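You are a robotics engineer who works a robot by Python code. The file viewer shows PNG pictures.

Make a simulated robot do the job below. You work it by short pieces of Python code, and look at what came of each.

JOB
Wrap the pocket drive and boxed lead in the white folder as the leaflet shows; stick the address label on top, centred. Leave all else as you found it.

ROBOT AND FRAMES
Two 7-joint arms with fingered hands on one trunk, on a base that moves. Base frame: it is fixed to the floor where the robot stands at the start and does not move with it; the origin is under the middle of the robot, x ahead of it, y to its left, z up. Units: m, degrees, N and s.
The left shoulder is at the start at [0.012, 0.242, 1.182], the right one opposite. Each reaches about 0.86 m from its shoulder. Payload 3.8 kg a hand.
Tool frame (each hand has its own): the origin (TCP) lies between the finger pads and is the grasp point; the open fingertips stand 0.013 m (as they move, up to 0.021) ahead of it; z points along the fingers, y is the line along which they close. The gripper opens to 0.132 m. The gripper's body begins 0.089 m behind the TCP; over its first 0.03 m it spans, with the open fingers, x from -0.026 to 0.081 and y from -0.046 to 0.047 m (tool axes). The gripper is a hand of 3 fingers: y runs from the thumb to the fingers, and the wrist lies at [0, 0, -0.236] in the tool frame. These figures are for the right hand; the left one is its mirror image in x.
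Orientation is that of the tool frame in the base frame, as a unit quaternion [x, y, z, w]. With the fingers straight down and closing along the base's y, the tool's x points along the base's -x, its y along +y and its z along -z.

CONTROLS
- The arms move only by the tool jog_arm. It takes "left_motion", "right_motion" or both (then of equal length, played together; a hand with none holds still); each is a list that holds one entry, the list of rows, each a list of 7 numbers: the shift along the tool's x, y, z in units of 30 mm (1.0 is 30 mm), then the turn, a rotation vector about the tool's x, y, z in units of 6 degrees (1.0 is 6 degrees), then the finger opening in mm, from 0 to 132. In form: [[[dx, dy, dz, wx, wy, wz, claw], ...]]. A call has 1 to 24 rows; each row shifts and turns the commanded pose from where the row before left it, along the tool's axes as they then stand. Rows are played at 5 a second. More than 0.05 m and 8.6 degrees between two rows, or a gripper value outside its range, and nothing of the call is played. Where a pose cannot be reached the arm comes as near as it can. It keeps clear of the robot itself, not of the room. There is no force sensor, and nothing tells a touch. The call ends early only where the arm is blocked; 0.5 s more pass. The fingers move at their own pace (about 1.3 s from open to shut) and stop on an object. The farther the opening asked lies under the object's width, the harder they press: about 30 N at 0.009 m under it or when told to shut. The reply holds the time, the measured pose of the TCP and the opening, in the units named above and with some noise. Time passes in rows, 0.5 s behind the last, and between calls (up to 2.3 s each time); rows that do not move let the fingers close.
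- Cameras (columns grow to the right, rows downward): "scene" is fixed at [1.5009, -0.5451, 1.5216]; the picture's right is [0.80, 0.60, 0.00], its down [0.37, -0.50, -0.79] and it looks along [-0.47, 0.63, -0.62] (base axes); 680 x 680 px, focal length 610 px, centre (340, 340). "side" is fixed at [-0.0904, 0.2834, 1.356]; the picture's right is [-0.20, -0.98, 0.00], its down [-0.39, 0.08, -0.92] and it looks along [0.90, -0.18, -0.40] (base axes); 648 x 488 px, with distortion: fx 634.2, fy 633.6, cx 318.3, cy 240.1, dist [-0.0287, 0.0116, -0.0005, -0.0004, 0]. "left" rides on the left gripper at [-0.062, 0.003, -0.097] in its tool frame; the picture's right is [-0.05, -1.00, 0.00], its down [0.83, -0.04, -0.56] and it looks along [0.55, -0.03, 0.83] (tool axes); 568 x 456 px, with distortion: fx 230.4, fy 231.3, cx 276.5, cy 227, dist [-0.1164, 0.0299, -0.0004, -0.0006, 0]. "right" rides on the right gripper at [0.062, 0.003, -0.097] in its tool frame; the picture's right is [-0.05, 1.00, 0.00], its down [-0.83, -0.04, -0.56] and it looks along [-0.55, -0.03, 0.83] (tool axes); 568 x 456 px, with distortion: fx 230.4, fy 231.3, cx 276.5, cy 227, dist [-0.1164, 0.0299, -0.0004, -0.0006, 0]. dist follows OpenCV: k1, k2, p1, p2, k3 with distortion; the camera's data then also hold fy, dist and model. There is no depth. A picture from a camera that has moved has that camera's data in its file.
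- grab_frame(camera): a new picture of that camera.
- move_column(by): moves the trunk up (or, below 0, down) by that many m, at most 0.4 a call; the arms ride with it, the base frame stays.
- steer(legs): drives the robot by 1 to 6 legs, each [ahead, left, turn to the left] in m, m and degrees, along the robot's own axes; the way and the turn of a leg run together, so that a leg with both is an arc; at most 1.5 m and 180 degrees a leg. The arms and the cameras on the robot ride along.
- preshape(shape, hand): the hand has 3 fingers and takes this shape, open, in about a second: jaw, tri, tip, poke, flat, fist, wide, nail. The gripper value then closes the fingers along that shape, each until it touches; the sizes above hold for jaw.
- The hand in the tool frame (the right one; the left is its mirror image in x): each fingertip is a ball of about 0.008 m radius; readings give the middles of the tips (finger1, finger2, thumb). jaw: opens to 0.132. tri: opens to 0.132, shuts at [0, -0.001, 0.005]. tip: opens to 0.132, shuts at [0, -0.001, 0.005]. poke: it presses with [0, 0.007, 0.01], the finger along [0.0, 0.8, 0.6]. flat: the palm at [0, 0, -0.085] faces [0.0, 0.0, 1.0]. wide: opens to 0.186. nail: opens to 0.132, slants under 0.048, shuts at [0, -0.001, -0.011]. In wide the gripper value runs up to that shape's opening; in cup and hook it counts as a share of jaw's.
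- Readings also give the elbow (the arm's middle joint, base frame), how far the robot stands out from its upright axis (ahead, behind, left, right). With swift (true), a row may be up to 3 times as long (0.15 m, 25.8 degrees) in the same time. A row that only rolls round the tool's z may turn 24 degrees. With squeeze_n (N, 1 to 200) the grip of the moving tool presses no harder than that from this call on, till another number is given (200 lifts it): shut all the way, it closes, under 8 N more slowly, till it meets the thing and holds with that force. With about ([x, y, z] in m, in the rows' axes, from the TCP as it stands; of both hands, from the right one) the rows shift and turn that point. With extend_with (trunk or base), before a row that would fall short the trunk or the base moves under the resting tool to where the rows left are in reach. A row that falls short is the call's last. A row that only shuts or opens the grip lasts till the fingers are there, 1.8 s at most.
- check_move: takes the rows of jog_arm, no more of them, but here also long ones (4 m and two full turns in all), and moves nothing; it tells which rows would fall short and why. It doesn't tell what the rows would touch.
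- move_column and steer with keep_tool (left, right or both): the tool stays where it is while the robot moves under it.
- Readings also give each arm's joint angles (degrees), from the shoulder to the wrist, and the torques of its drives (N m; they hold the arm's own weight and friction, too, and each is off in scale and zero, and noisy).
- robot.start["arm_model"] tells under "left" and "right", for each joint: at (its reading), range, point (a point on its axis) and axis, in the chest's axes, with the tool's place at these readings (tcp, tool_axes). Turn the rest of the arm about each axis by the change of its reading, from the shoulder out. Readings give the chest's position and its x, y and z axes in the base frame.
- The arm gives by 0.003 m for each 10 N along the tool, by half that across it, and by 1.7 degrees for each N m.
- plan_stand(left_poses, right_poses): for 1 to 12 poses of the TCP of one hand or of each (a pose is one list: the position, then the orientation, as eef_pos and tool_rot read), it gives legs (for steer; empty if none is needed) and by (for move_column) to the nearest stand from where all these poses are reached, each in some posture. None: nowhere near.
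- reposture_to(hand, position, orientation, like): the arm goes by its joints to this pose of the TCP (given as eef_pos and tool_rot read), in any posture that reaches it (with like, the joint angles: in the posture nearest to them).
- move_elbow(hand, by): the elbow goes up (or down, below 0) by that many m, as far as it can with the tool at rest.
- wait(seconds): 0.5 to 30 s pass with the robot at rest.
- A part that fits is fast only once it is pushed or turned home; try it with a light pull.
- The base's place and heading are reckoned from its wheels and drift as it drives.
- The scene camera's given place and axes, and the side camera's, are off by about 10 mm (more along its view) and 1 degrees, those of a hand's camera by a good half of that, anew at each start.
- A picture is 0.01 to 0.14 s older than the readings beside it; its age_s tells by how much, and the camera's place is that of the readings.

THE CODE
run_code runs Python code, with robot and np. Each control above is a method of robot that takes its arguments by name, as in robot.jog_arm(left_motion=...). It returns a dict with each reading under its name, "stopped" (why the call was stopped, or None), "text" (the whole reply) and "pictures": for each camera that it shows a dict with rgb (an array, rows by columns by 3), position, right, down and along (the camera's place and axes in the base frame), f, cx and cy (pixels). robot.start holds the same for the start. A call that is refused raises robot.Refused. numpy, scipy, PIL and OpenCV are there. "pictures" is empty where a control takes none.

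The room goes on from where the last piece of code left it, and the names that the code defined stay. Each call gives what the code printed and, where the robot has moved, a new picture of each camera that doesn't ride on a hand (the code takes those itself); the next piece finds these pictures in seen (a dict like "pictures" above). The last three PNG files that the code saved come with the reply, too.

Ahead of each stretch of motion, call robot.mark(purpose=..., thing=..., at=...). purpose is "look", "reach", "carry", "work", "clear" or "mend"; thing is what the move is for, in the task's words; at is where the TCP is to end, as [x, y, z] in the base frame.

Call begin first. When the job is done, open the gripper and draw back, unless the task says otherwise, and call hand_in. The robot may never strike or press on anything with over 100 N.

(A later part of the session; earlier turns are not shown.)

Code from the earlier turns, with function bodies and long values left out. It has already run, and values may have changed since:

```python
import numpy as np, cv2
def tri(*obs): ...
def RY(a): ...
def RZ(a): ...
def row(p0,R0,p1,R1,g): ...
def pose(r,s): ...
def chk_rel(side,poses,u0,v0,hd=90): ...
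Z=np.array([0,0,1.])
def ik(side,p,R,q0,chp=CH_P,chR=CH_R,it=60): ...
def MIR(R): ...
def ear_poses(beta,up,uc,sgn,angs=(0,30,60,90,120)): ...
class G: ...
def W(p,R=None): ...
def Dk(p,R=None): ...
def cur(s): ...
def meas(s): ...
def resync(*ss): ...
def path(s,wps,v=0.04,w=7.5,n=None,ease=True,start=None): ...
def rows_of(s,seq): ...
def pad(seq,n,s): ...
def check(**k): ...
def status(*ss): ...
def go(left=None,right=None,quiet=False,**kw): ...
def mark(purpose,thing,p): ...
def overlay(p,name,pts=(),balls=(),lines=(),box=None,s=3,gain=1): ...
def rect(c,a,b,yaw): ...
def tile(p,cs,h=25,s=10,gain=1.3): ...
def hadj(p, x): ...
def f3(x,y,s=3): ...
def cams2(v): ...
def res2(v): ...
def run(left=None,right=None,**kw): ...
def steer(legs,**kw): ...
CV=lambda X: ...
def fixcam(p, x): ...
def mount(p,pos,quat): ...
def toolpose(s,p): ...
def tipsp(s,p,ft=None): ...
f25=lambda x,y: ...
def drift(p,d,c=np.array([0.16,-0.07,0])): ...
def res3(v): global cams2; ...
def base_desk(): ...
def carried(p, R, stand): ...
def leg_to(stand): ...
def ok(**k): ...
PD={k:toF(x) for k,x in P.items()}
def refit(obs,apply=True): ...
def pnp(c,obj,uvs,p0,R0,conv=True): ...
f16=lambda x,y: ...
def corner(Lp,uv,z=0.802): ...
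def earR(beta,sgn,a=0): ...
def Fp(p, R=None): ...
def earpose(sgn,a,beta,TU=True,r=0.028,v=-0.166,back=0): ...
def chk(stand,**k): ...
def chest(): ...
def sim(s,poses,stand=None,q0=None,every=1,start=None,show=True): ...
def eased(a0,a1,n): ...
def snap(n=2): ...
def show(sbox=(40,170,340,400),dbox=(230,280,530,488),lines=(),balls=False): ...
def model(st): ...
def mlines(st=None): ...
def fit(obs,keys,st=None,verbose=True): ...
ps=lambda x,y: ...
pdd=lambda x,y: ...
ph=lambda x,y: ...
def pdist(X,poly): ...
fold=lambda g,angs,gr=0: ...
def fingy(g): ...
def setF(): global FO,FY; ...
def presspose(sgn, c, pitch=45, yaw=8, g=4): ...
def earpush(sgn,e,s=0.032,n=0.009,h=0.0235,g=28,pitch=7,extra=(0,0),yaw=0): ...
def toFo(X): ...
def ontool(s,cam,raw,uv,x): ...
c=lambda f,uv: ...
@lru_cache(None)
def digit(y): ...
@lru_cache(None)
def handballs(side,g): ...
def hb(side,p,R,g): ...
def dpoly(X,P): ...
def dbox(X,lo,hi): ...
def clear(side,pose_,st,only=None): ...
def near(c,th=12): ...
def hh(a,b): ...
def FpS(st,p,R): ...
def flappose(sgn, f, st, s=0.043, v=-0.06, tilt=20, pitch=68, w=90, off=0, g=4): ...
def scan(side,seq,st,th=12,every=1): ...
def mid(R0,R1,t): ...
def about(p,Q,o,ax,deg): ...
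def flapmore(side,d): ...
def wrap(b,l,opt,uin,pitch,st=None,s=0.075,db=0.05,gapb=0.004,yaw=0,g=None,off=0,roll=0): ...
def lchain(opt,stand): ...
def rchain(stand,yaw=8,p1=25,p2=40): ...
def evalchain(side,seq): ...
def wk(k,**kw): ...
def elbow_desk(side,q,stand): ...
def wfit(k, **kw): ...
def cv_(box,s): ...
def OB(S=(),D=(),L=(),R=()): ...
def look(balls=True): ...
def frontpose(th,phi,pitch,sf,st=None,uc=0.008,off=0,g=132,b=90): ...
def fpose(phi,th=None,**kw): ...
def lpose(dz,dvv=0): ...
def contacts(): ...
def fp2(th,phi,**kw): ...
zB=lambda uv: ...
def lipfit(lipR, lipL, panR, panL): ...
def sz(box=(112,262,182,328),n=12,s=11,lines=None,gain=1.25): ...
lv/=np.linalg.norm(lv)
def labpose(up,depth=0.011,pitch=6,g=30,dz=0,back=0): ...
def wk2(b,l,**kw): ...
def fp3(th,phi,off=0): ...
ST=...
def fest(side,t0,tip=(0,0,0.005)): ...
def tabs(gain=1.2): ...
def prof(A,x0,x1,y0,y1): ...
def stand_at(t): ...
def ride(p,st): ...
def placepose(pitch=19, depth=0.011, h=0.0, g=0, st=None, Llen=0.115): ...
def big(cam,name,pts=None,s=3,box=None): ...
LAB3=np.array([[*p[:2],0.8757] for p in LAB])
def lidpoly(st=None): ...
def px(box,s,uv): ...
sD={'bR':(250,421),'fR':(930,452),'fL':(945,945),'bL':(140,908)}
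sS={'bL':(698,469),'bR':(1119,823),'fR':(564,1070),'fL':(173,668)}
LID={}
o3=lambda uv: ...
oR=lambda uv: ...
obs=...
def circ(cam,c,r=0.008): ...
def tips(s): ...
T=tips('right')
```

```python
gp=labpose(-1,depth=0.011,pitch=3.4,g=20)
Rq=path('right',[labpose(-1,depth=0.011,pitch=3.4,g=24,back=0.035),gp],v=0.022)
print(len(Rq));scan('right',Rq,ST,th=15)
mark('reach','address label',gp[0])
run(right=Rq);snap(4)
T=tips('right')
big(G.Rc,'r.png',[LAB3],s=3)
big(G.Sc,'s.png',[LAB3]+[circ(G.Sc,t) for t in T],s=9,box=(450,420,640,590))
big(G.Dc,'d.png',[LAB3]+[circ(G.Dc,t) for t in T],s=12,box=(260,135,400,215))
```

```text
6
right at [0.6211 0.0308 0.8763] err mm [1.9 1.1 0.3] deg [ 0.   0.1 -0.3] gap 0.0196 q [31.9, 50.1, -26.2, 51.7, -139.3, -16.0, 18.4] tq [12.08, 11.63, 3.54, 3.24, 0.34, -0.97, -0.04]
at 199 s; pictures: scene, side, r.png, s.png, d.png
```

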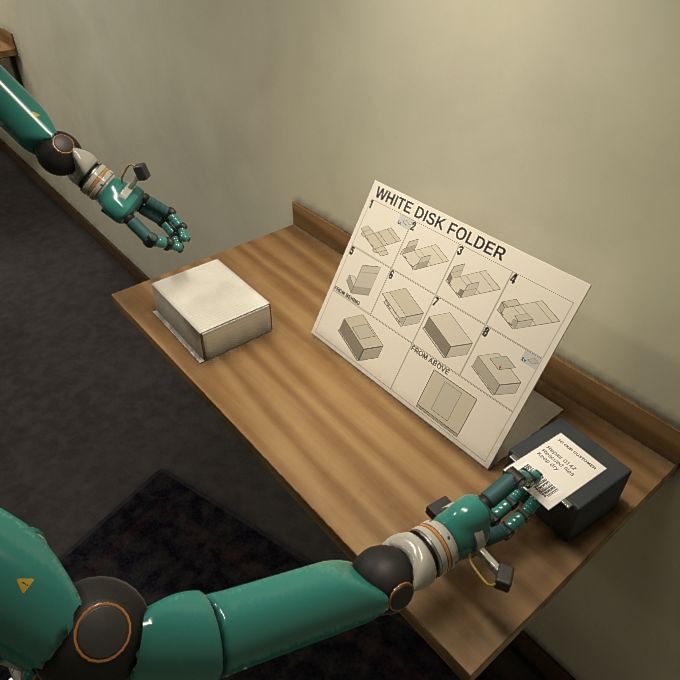

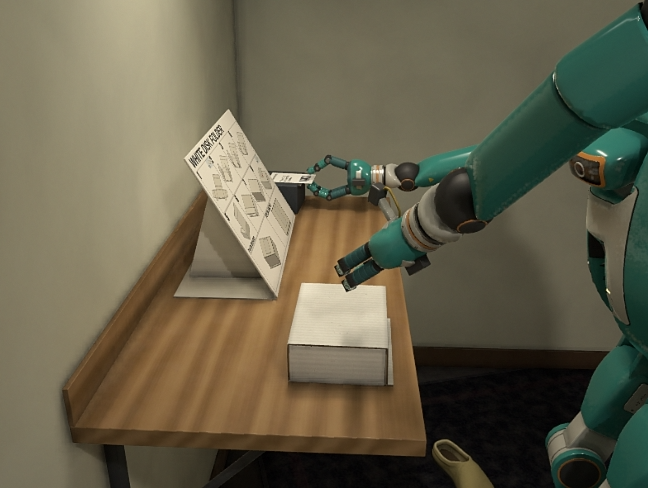

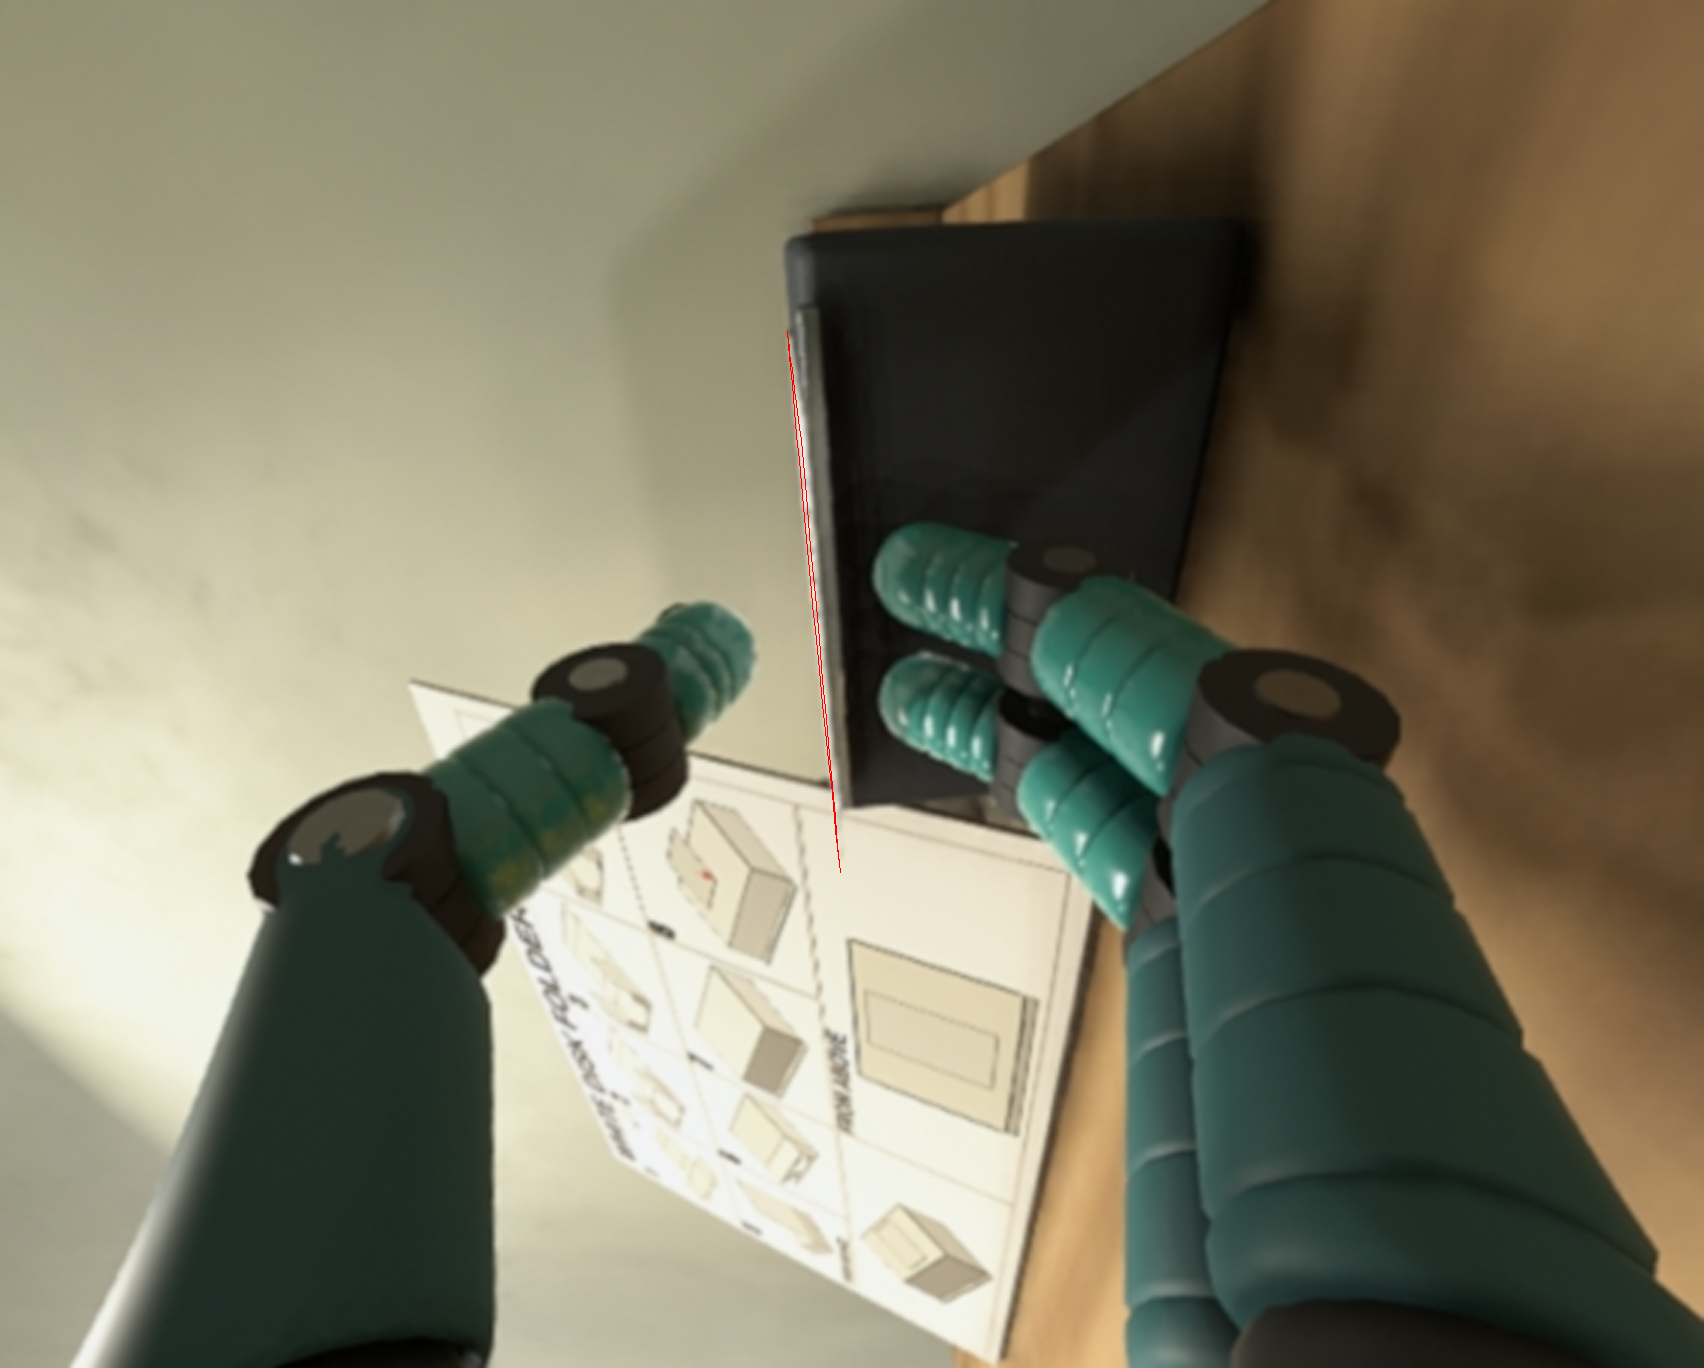

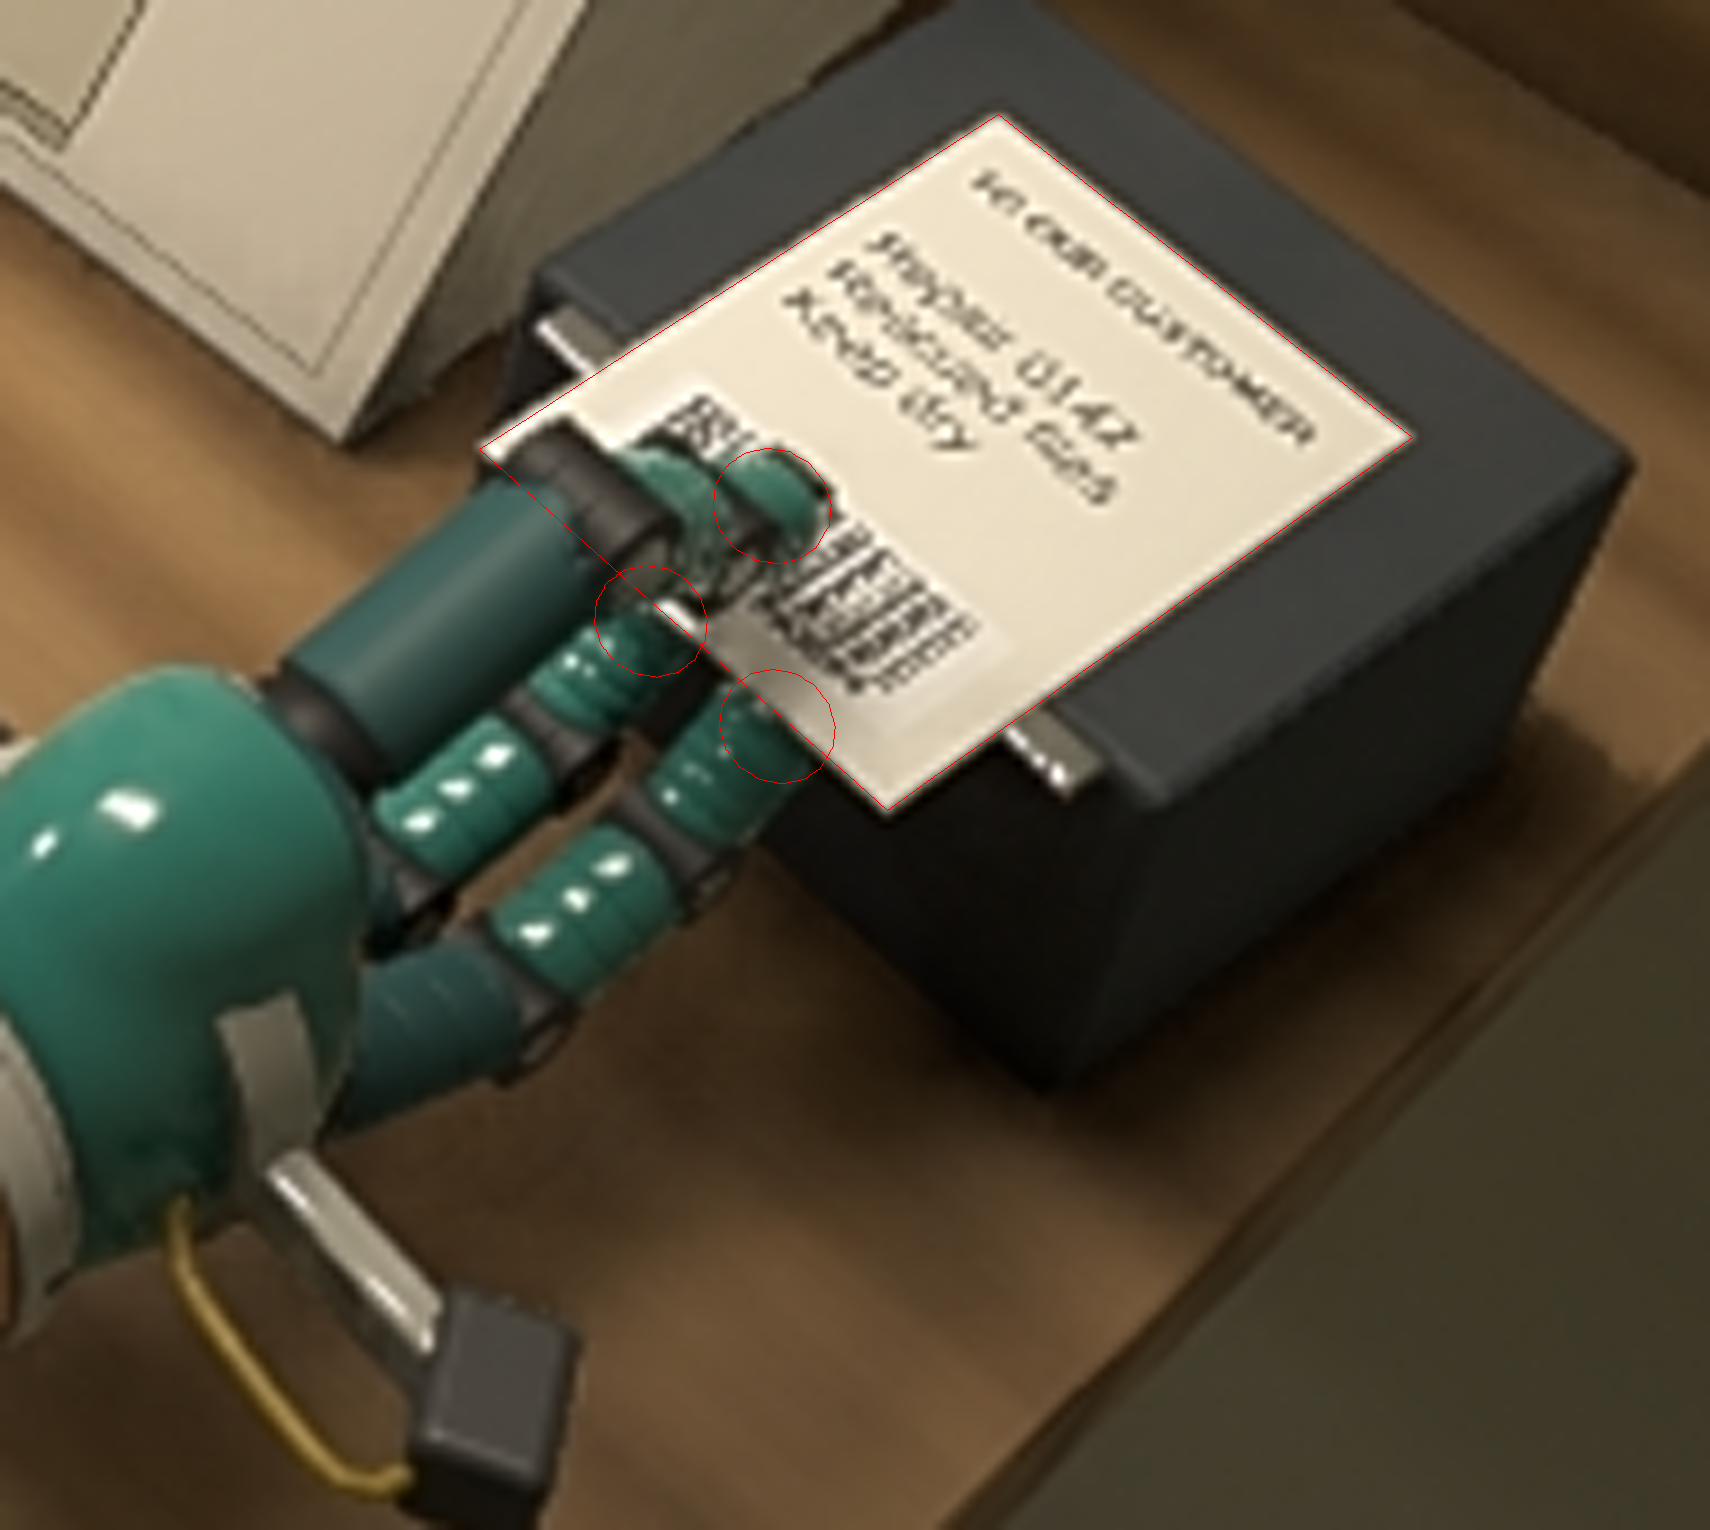

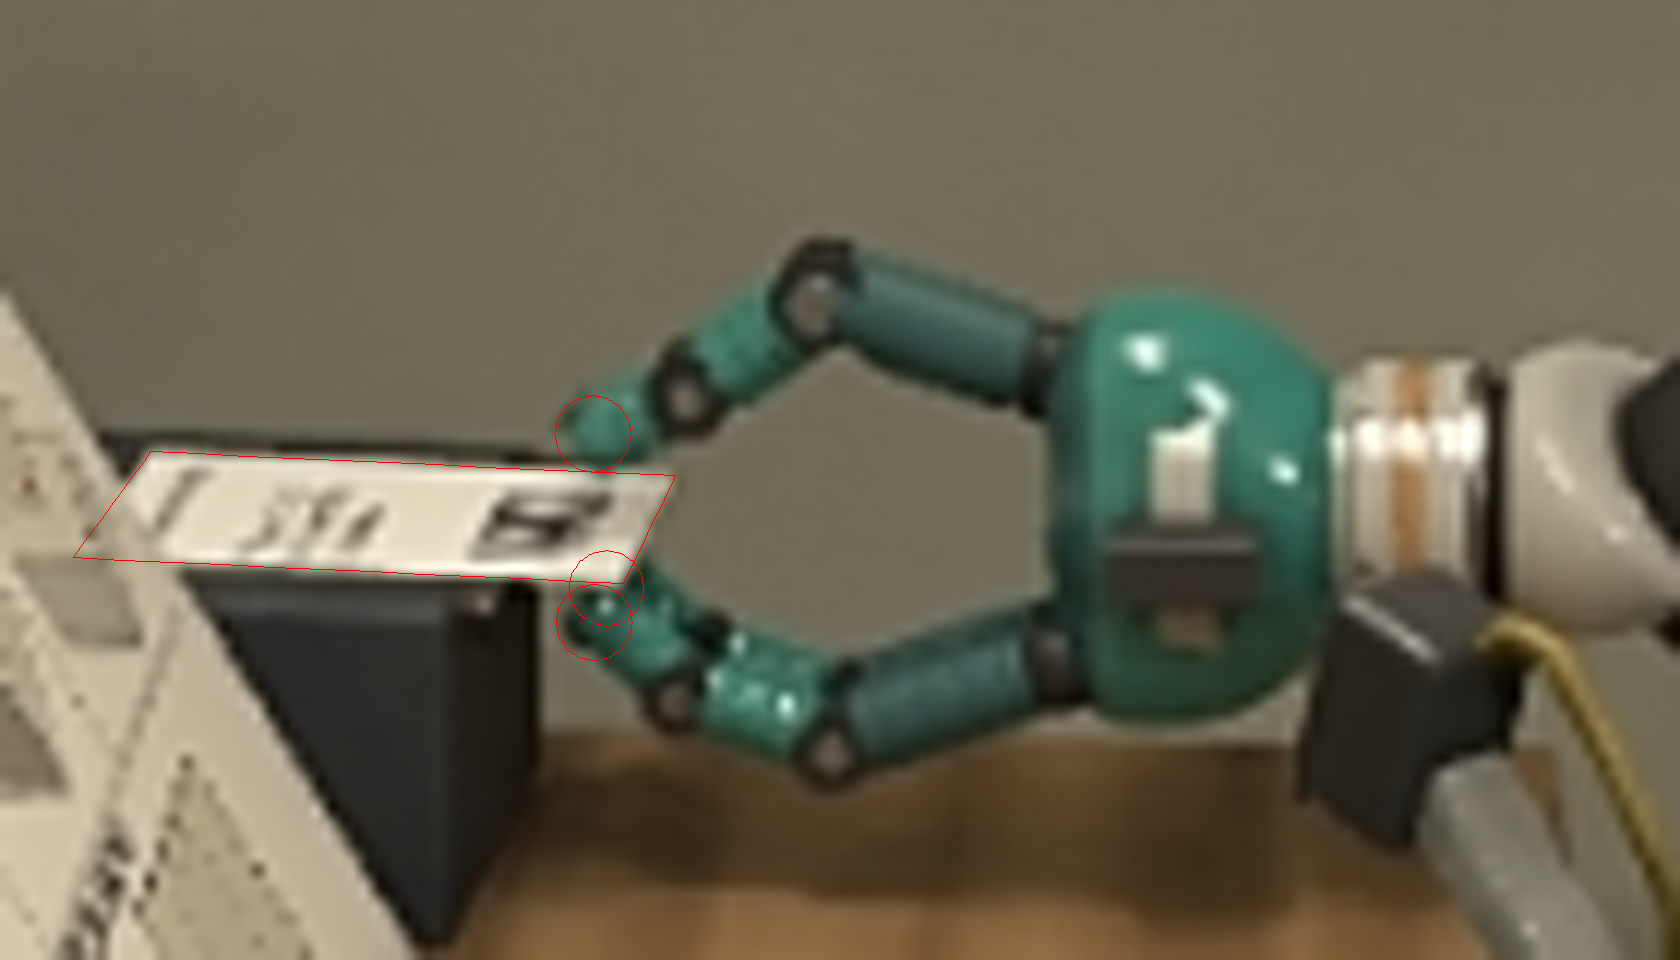

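```python
mark('reach','address label',gp[0])
p,R=cur('right')
run(right=[(p,R,0)],squeeze_n=15);snap(4);print(G.last['right_fingertips'])
TQ0=np.array(G.last['right_joint torques'])
def views(box=(450,420,640,590),dbox=(260,135,400,215),P=None):
    P=[LAB3] if P is None else P
    big(G.Rc,'r.png',P,s=4,box=(130,40,460,340))
    big(G.Sc,'s.png',P,s=8,box=box)
    big(G.Dc,'d.png',P,s=10,box=dbox)
views()
```

```text
right at [0.6209 0.0311 0.8766] err mm [1.7 1.4 0.6] deg [ 0.   0.1 -0.3] gap 0.0 q [32.0, 50.0, -26.2, 51.7, -139.3, -16.0, 18.4] tq [12.57, 12.23, 2.98, 3.55, 0.31, -1.02, 0.05]
[[0.0116, 0.0069, 0.0044], [-0.0119, 0.0074, 0.0046], [0.0, -0.0069, 0.003]]
at 200 s; pictures: scene, side, r.png, s.png, d.png
```

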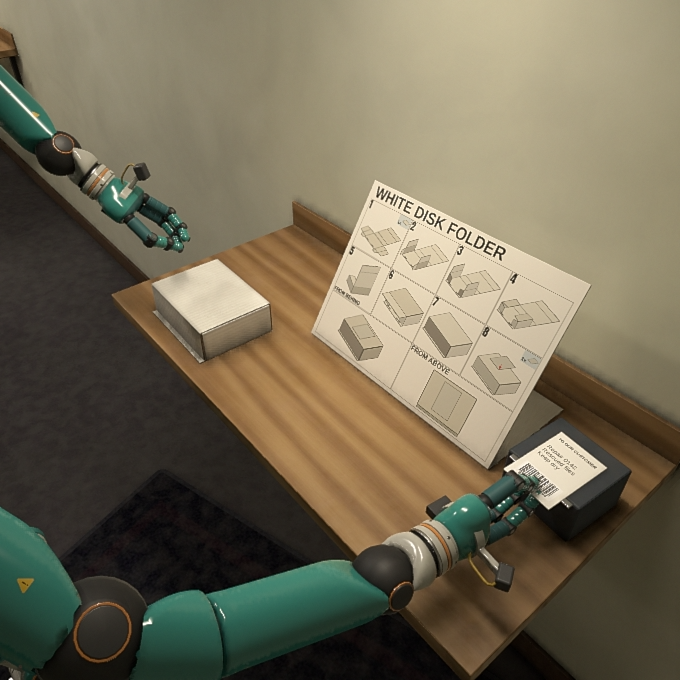

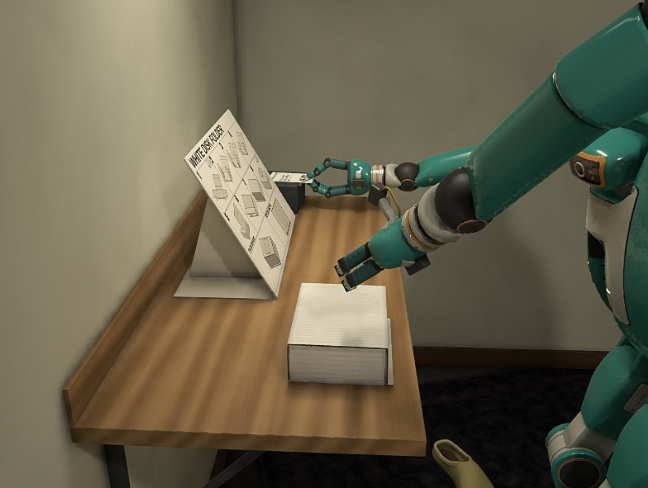

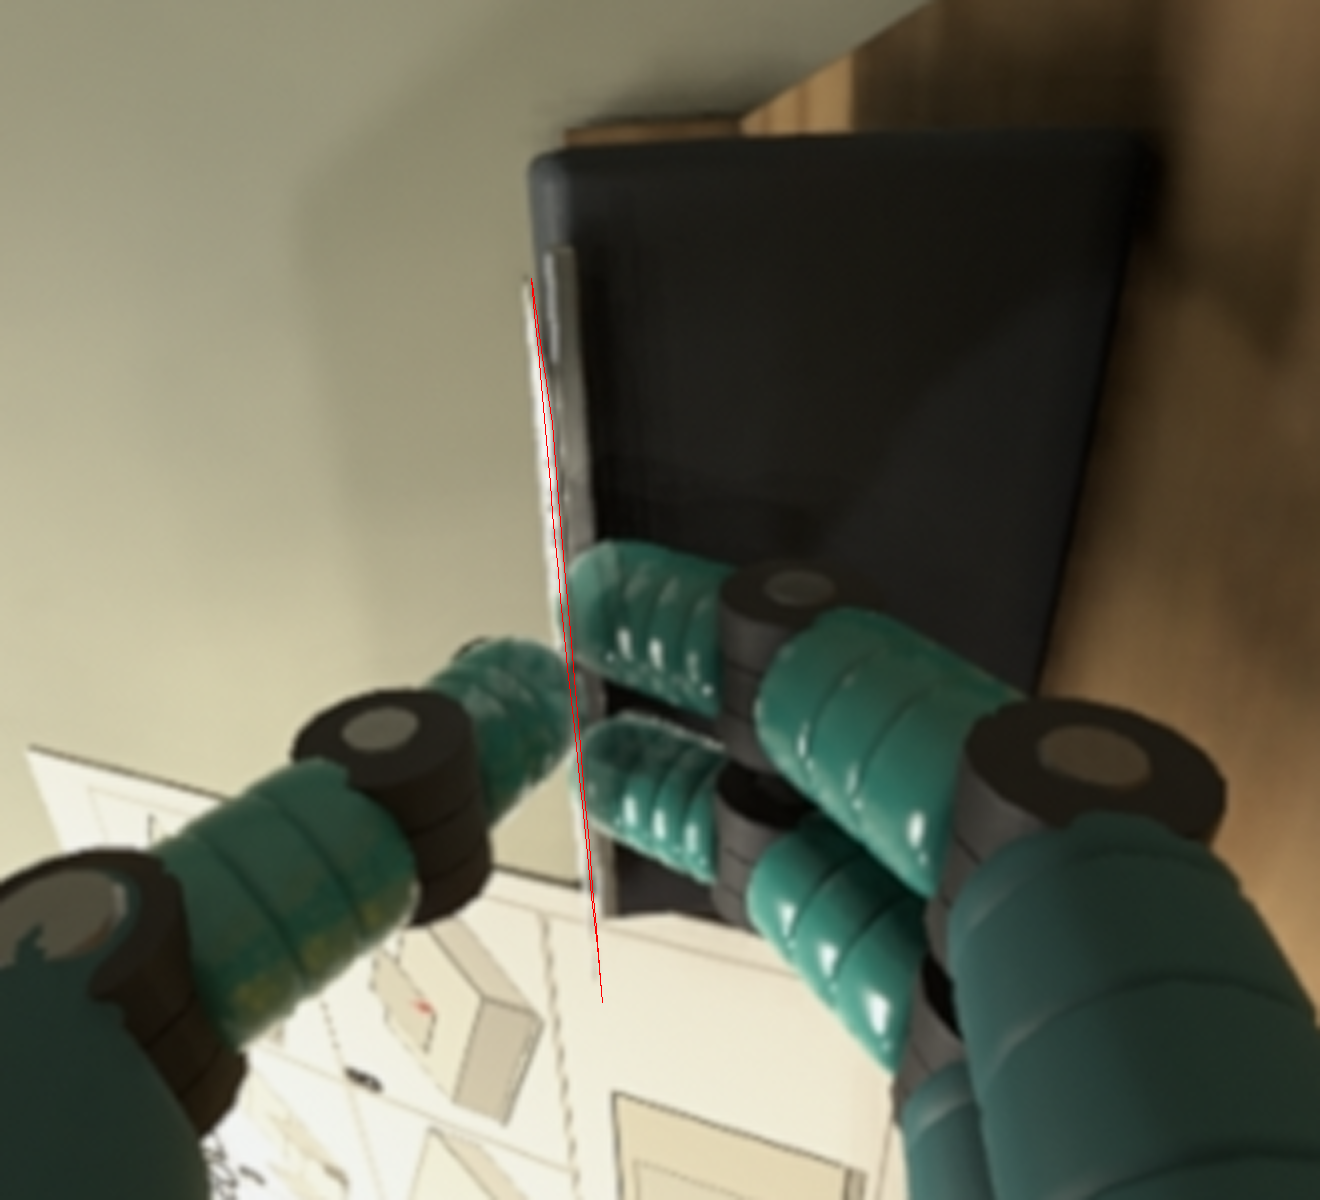

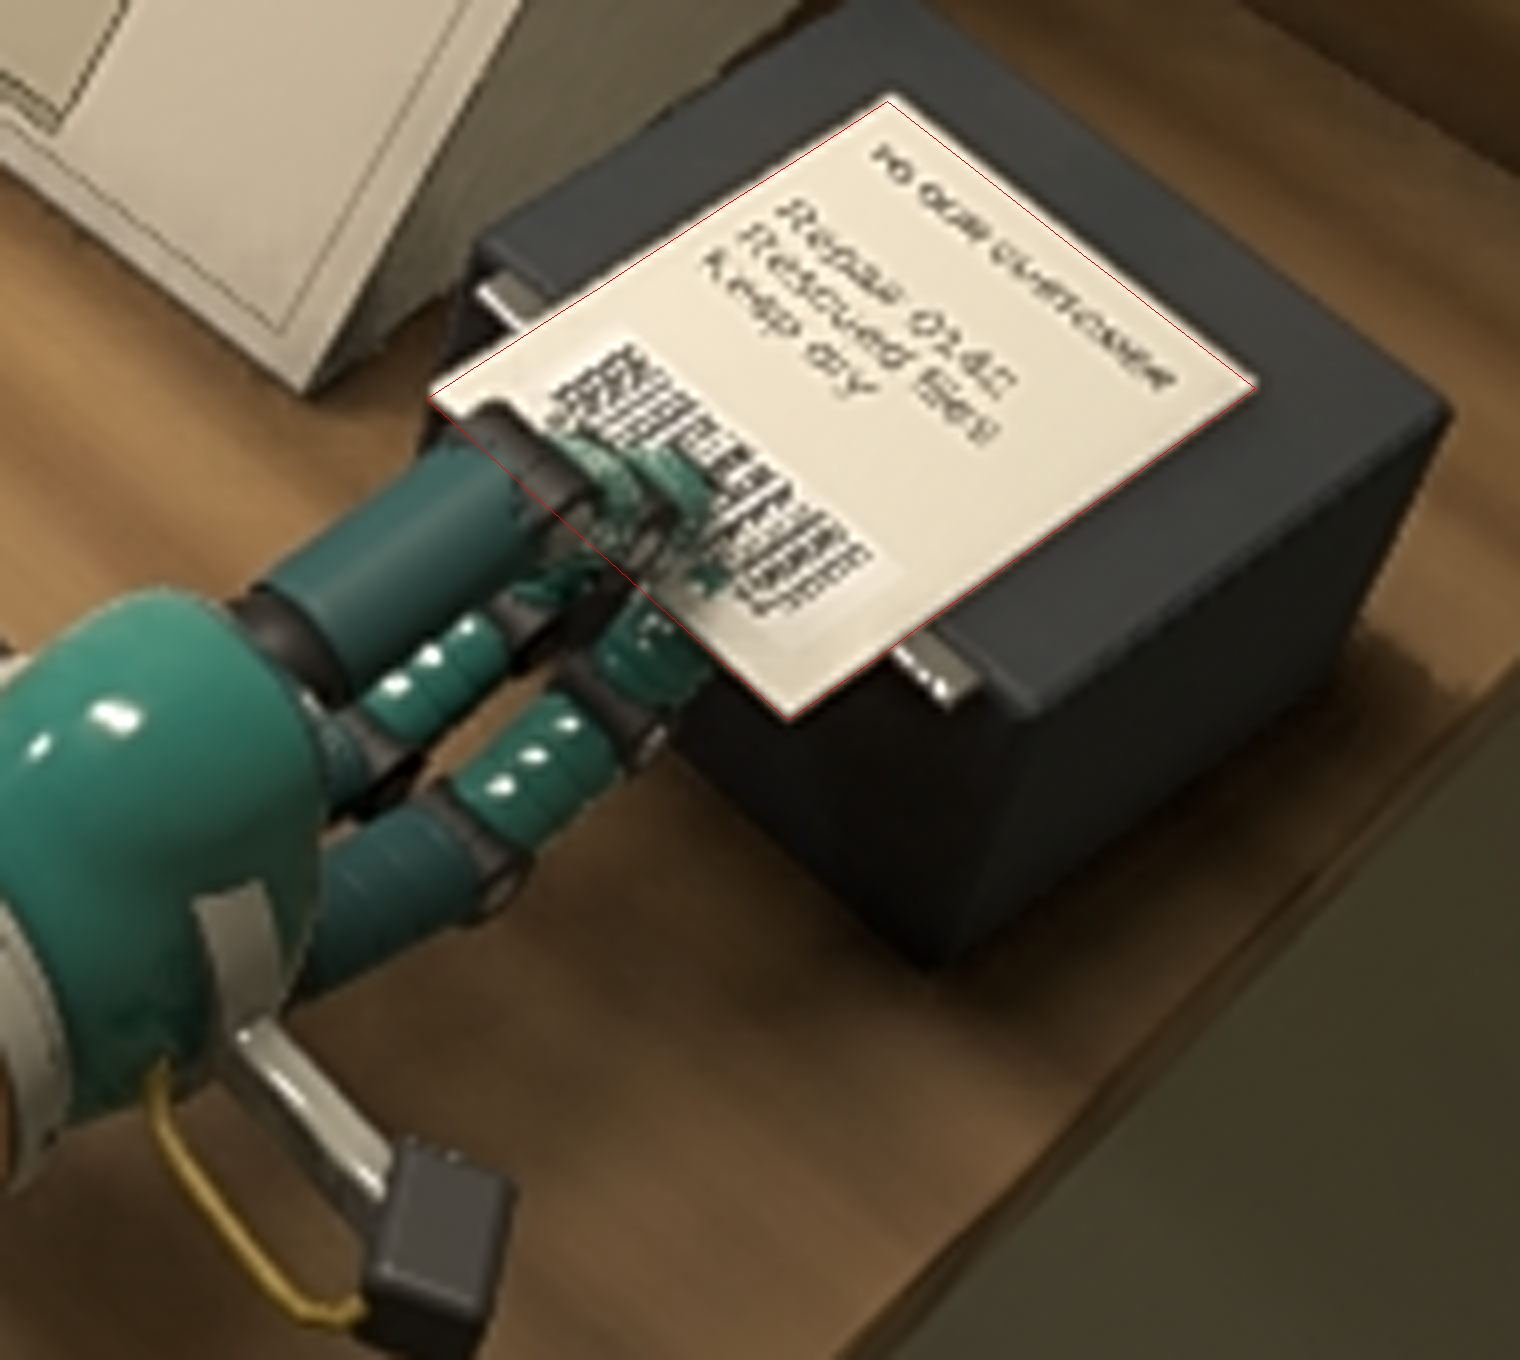

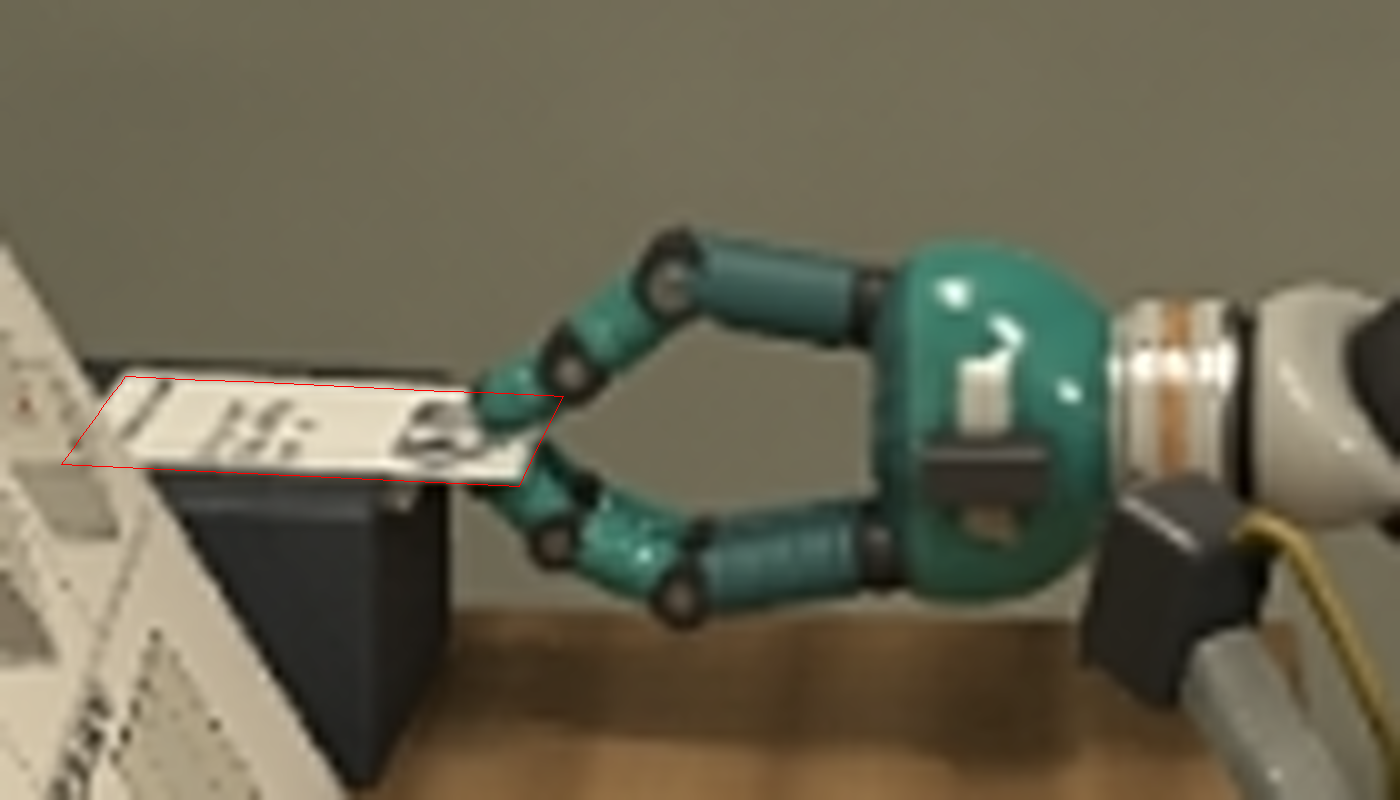

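```python
p,R=cur('right')
lv3=np.array([lv[0],lv[1],0])
Rq=path('right',[(p-lv3*0.015+Z*0.004,R,0),(p-lv3*0.105+Z*0.025,R,0)],v=0.016)
print(len(Rq));mark('work','address label',Rq[-1][0])
pm,Rm=meas('right')[:2];LT=(LAB3+[0,0,0.001]-pm)@Rm;print(LT)
run(right=Rq);snap(4);print(G.last['right_fingertips'])
def labnow(): 
    p,R=meas('right')[:2];return p+LT@R.T
views(box=(400,420,640,620),P=[labnow()],dbox=(260,125,430,215))
```

```text
8
[[-0.0397  0.0005 -0.0079]
 [ 0.0366  0.0002 -0.0072]
 [ 0.0363 -0.0066  0.1074]
 [-0.0405 -0.0064  0.1071]]
right at [ 0.6107 -0.0746  0.8999] err mm [ 0.9  0.3 -1.1] deg [ 0.   0.  -0.4] gap 0.0 q [6.1, 49.9, -2.5, 83.1, -135.1, -3.9, 5.4] tq [6.87, 12.15, 4.24, 5.02, 0.31, -0.94, 0.01]
[[0.0117, 0.0056, 0.0048], [-0.0119, 0.0074, 0.0046], [0.0002, -0.0062, 0.0025]]
at 202 s; pictures: scene, side, r.png, s.png, d.png
```

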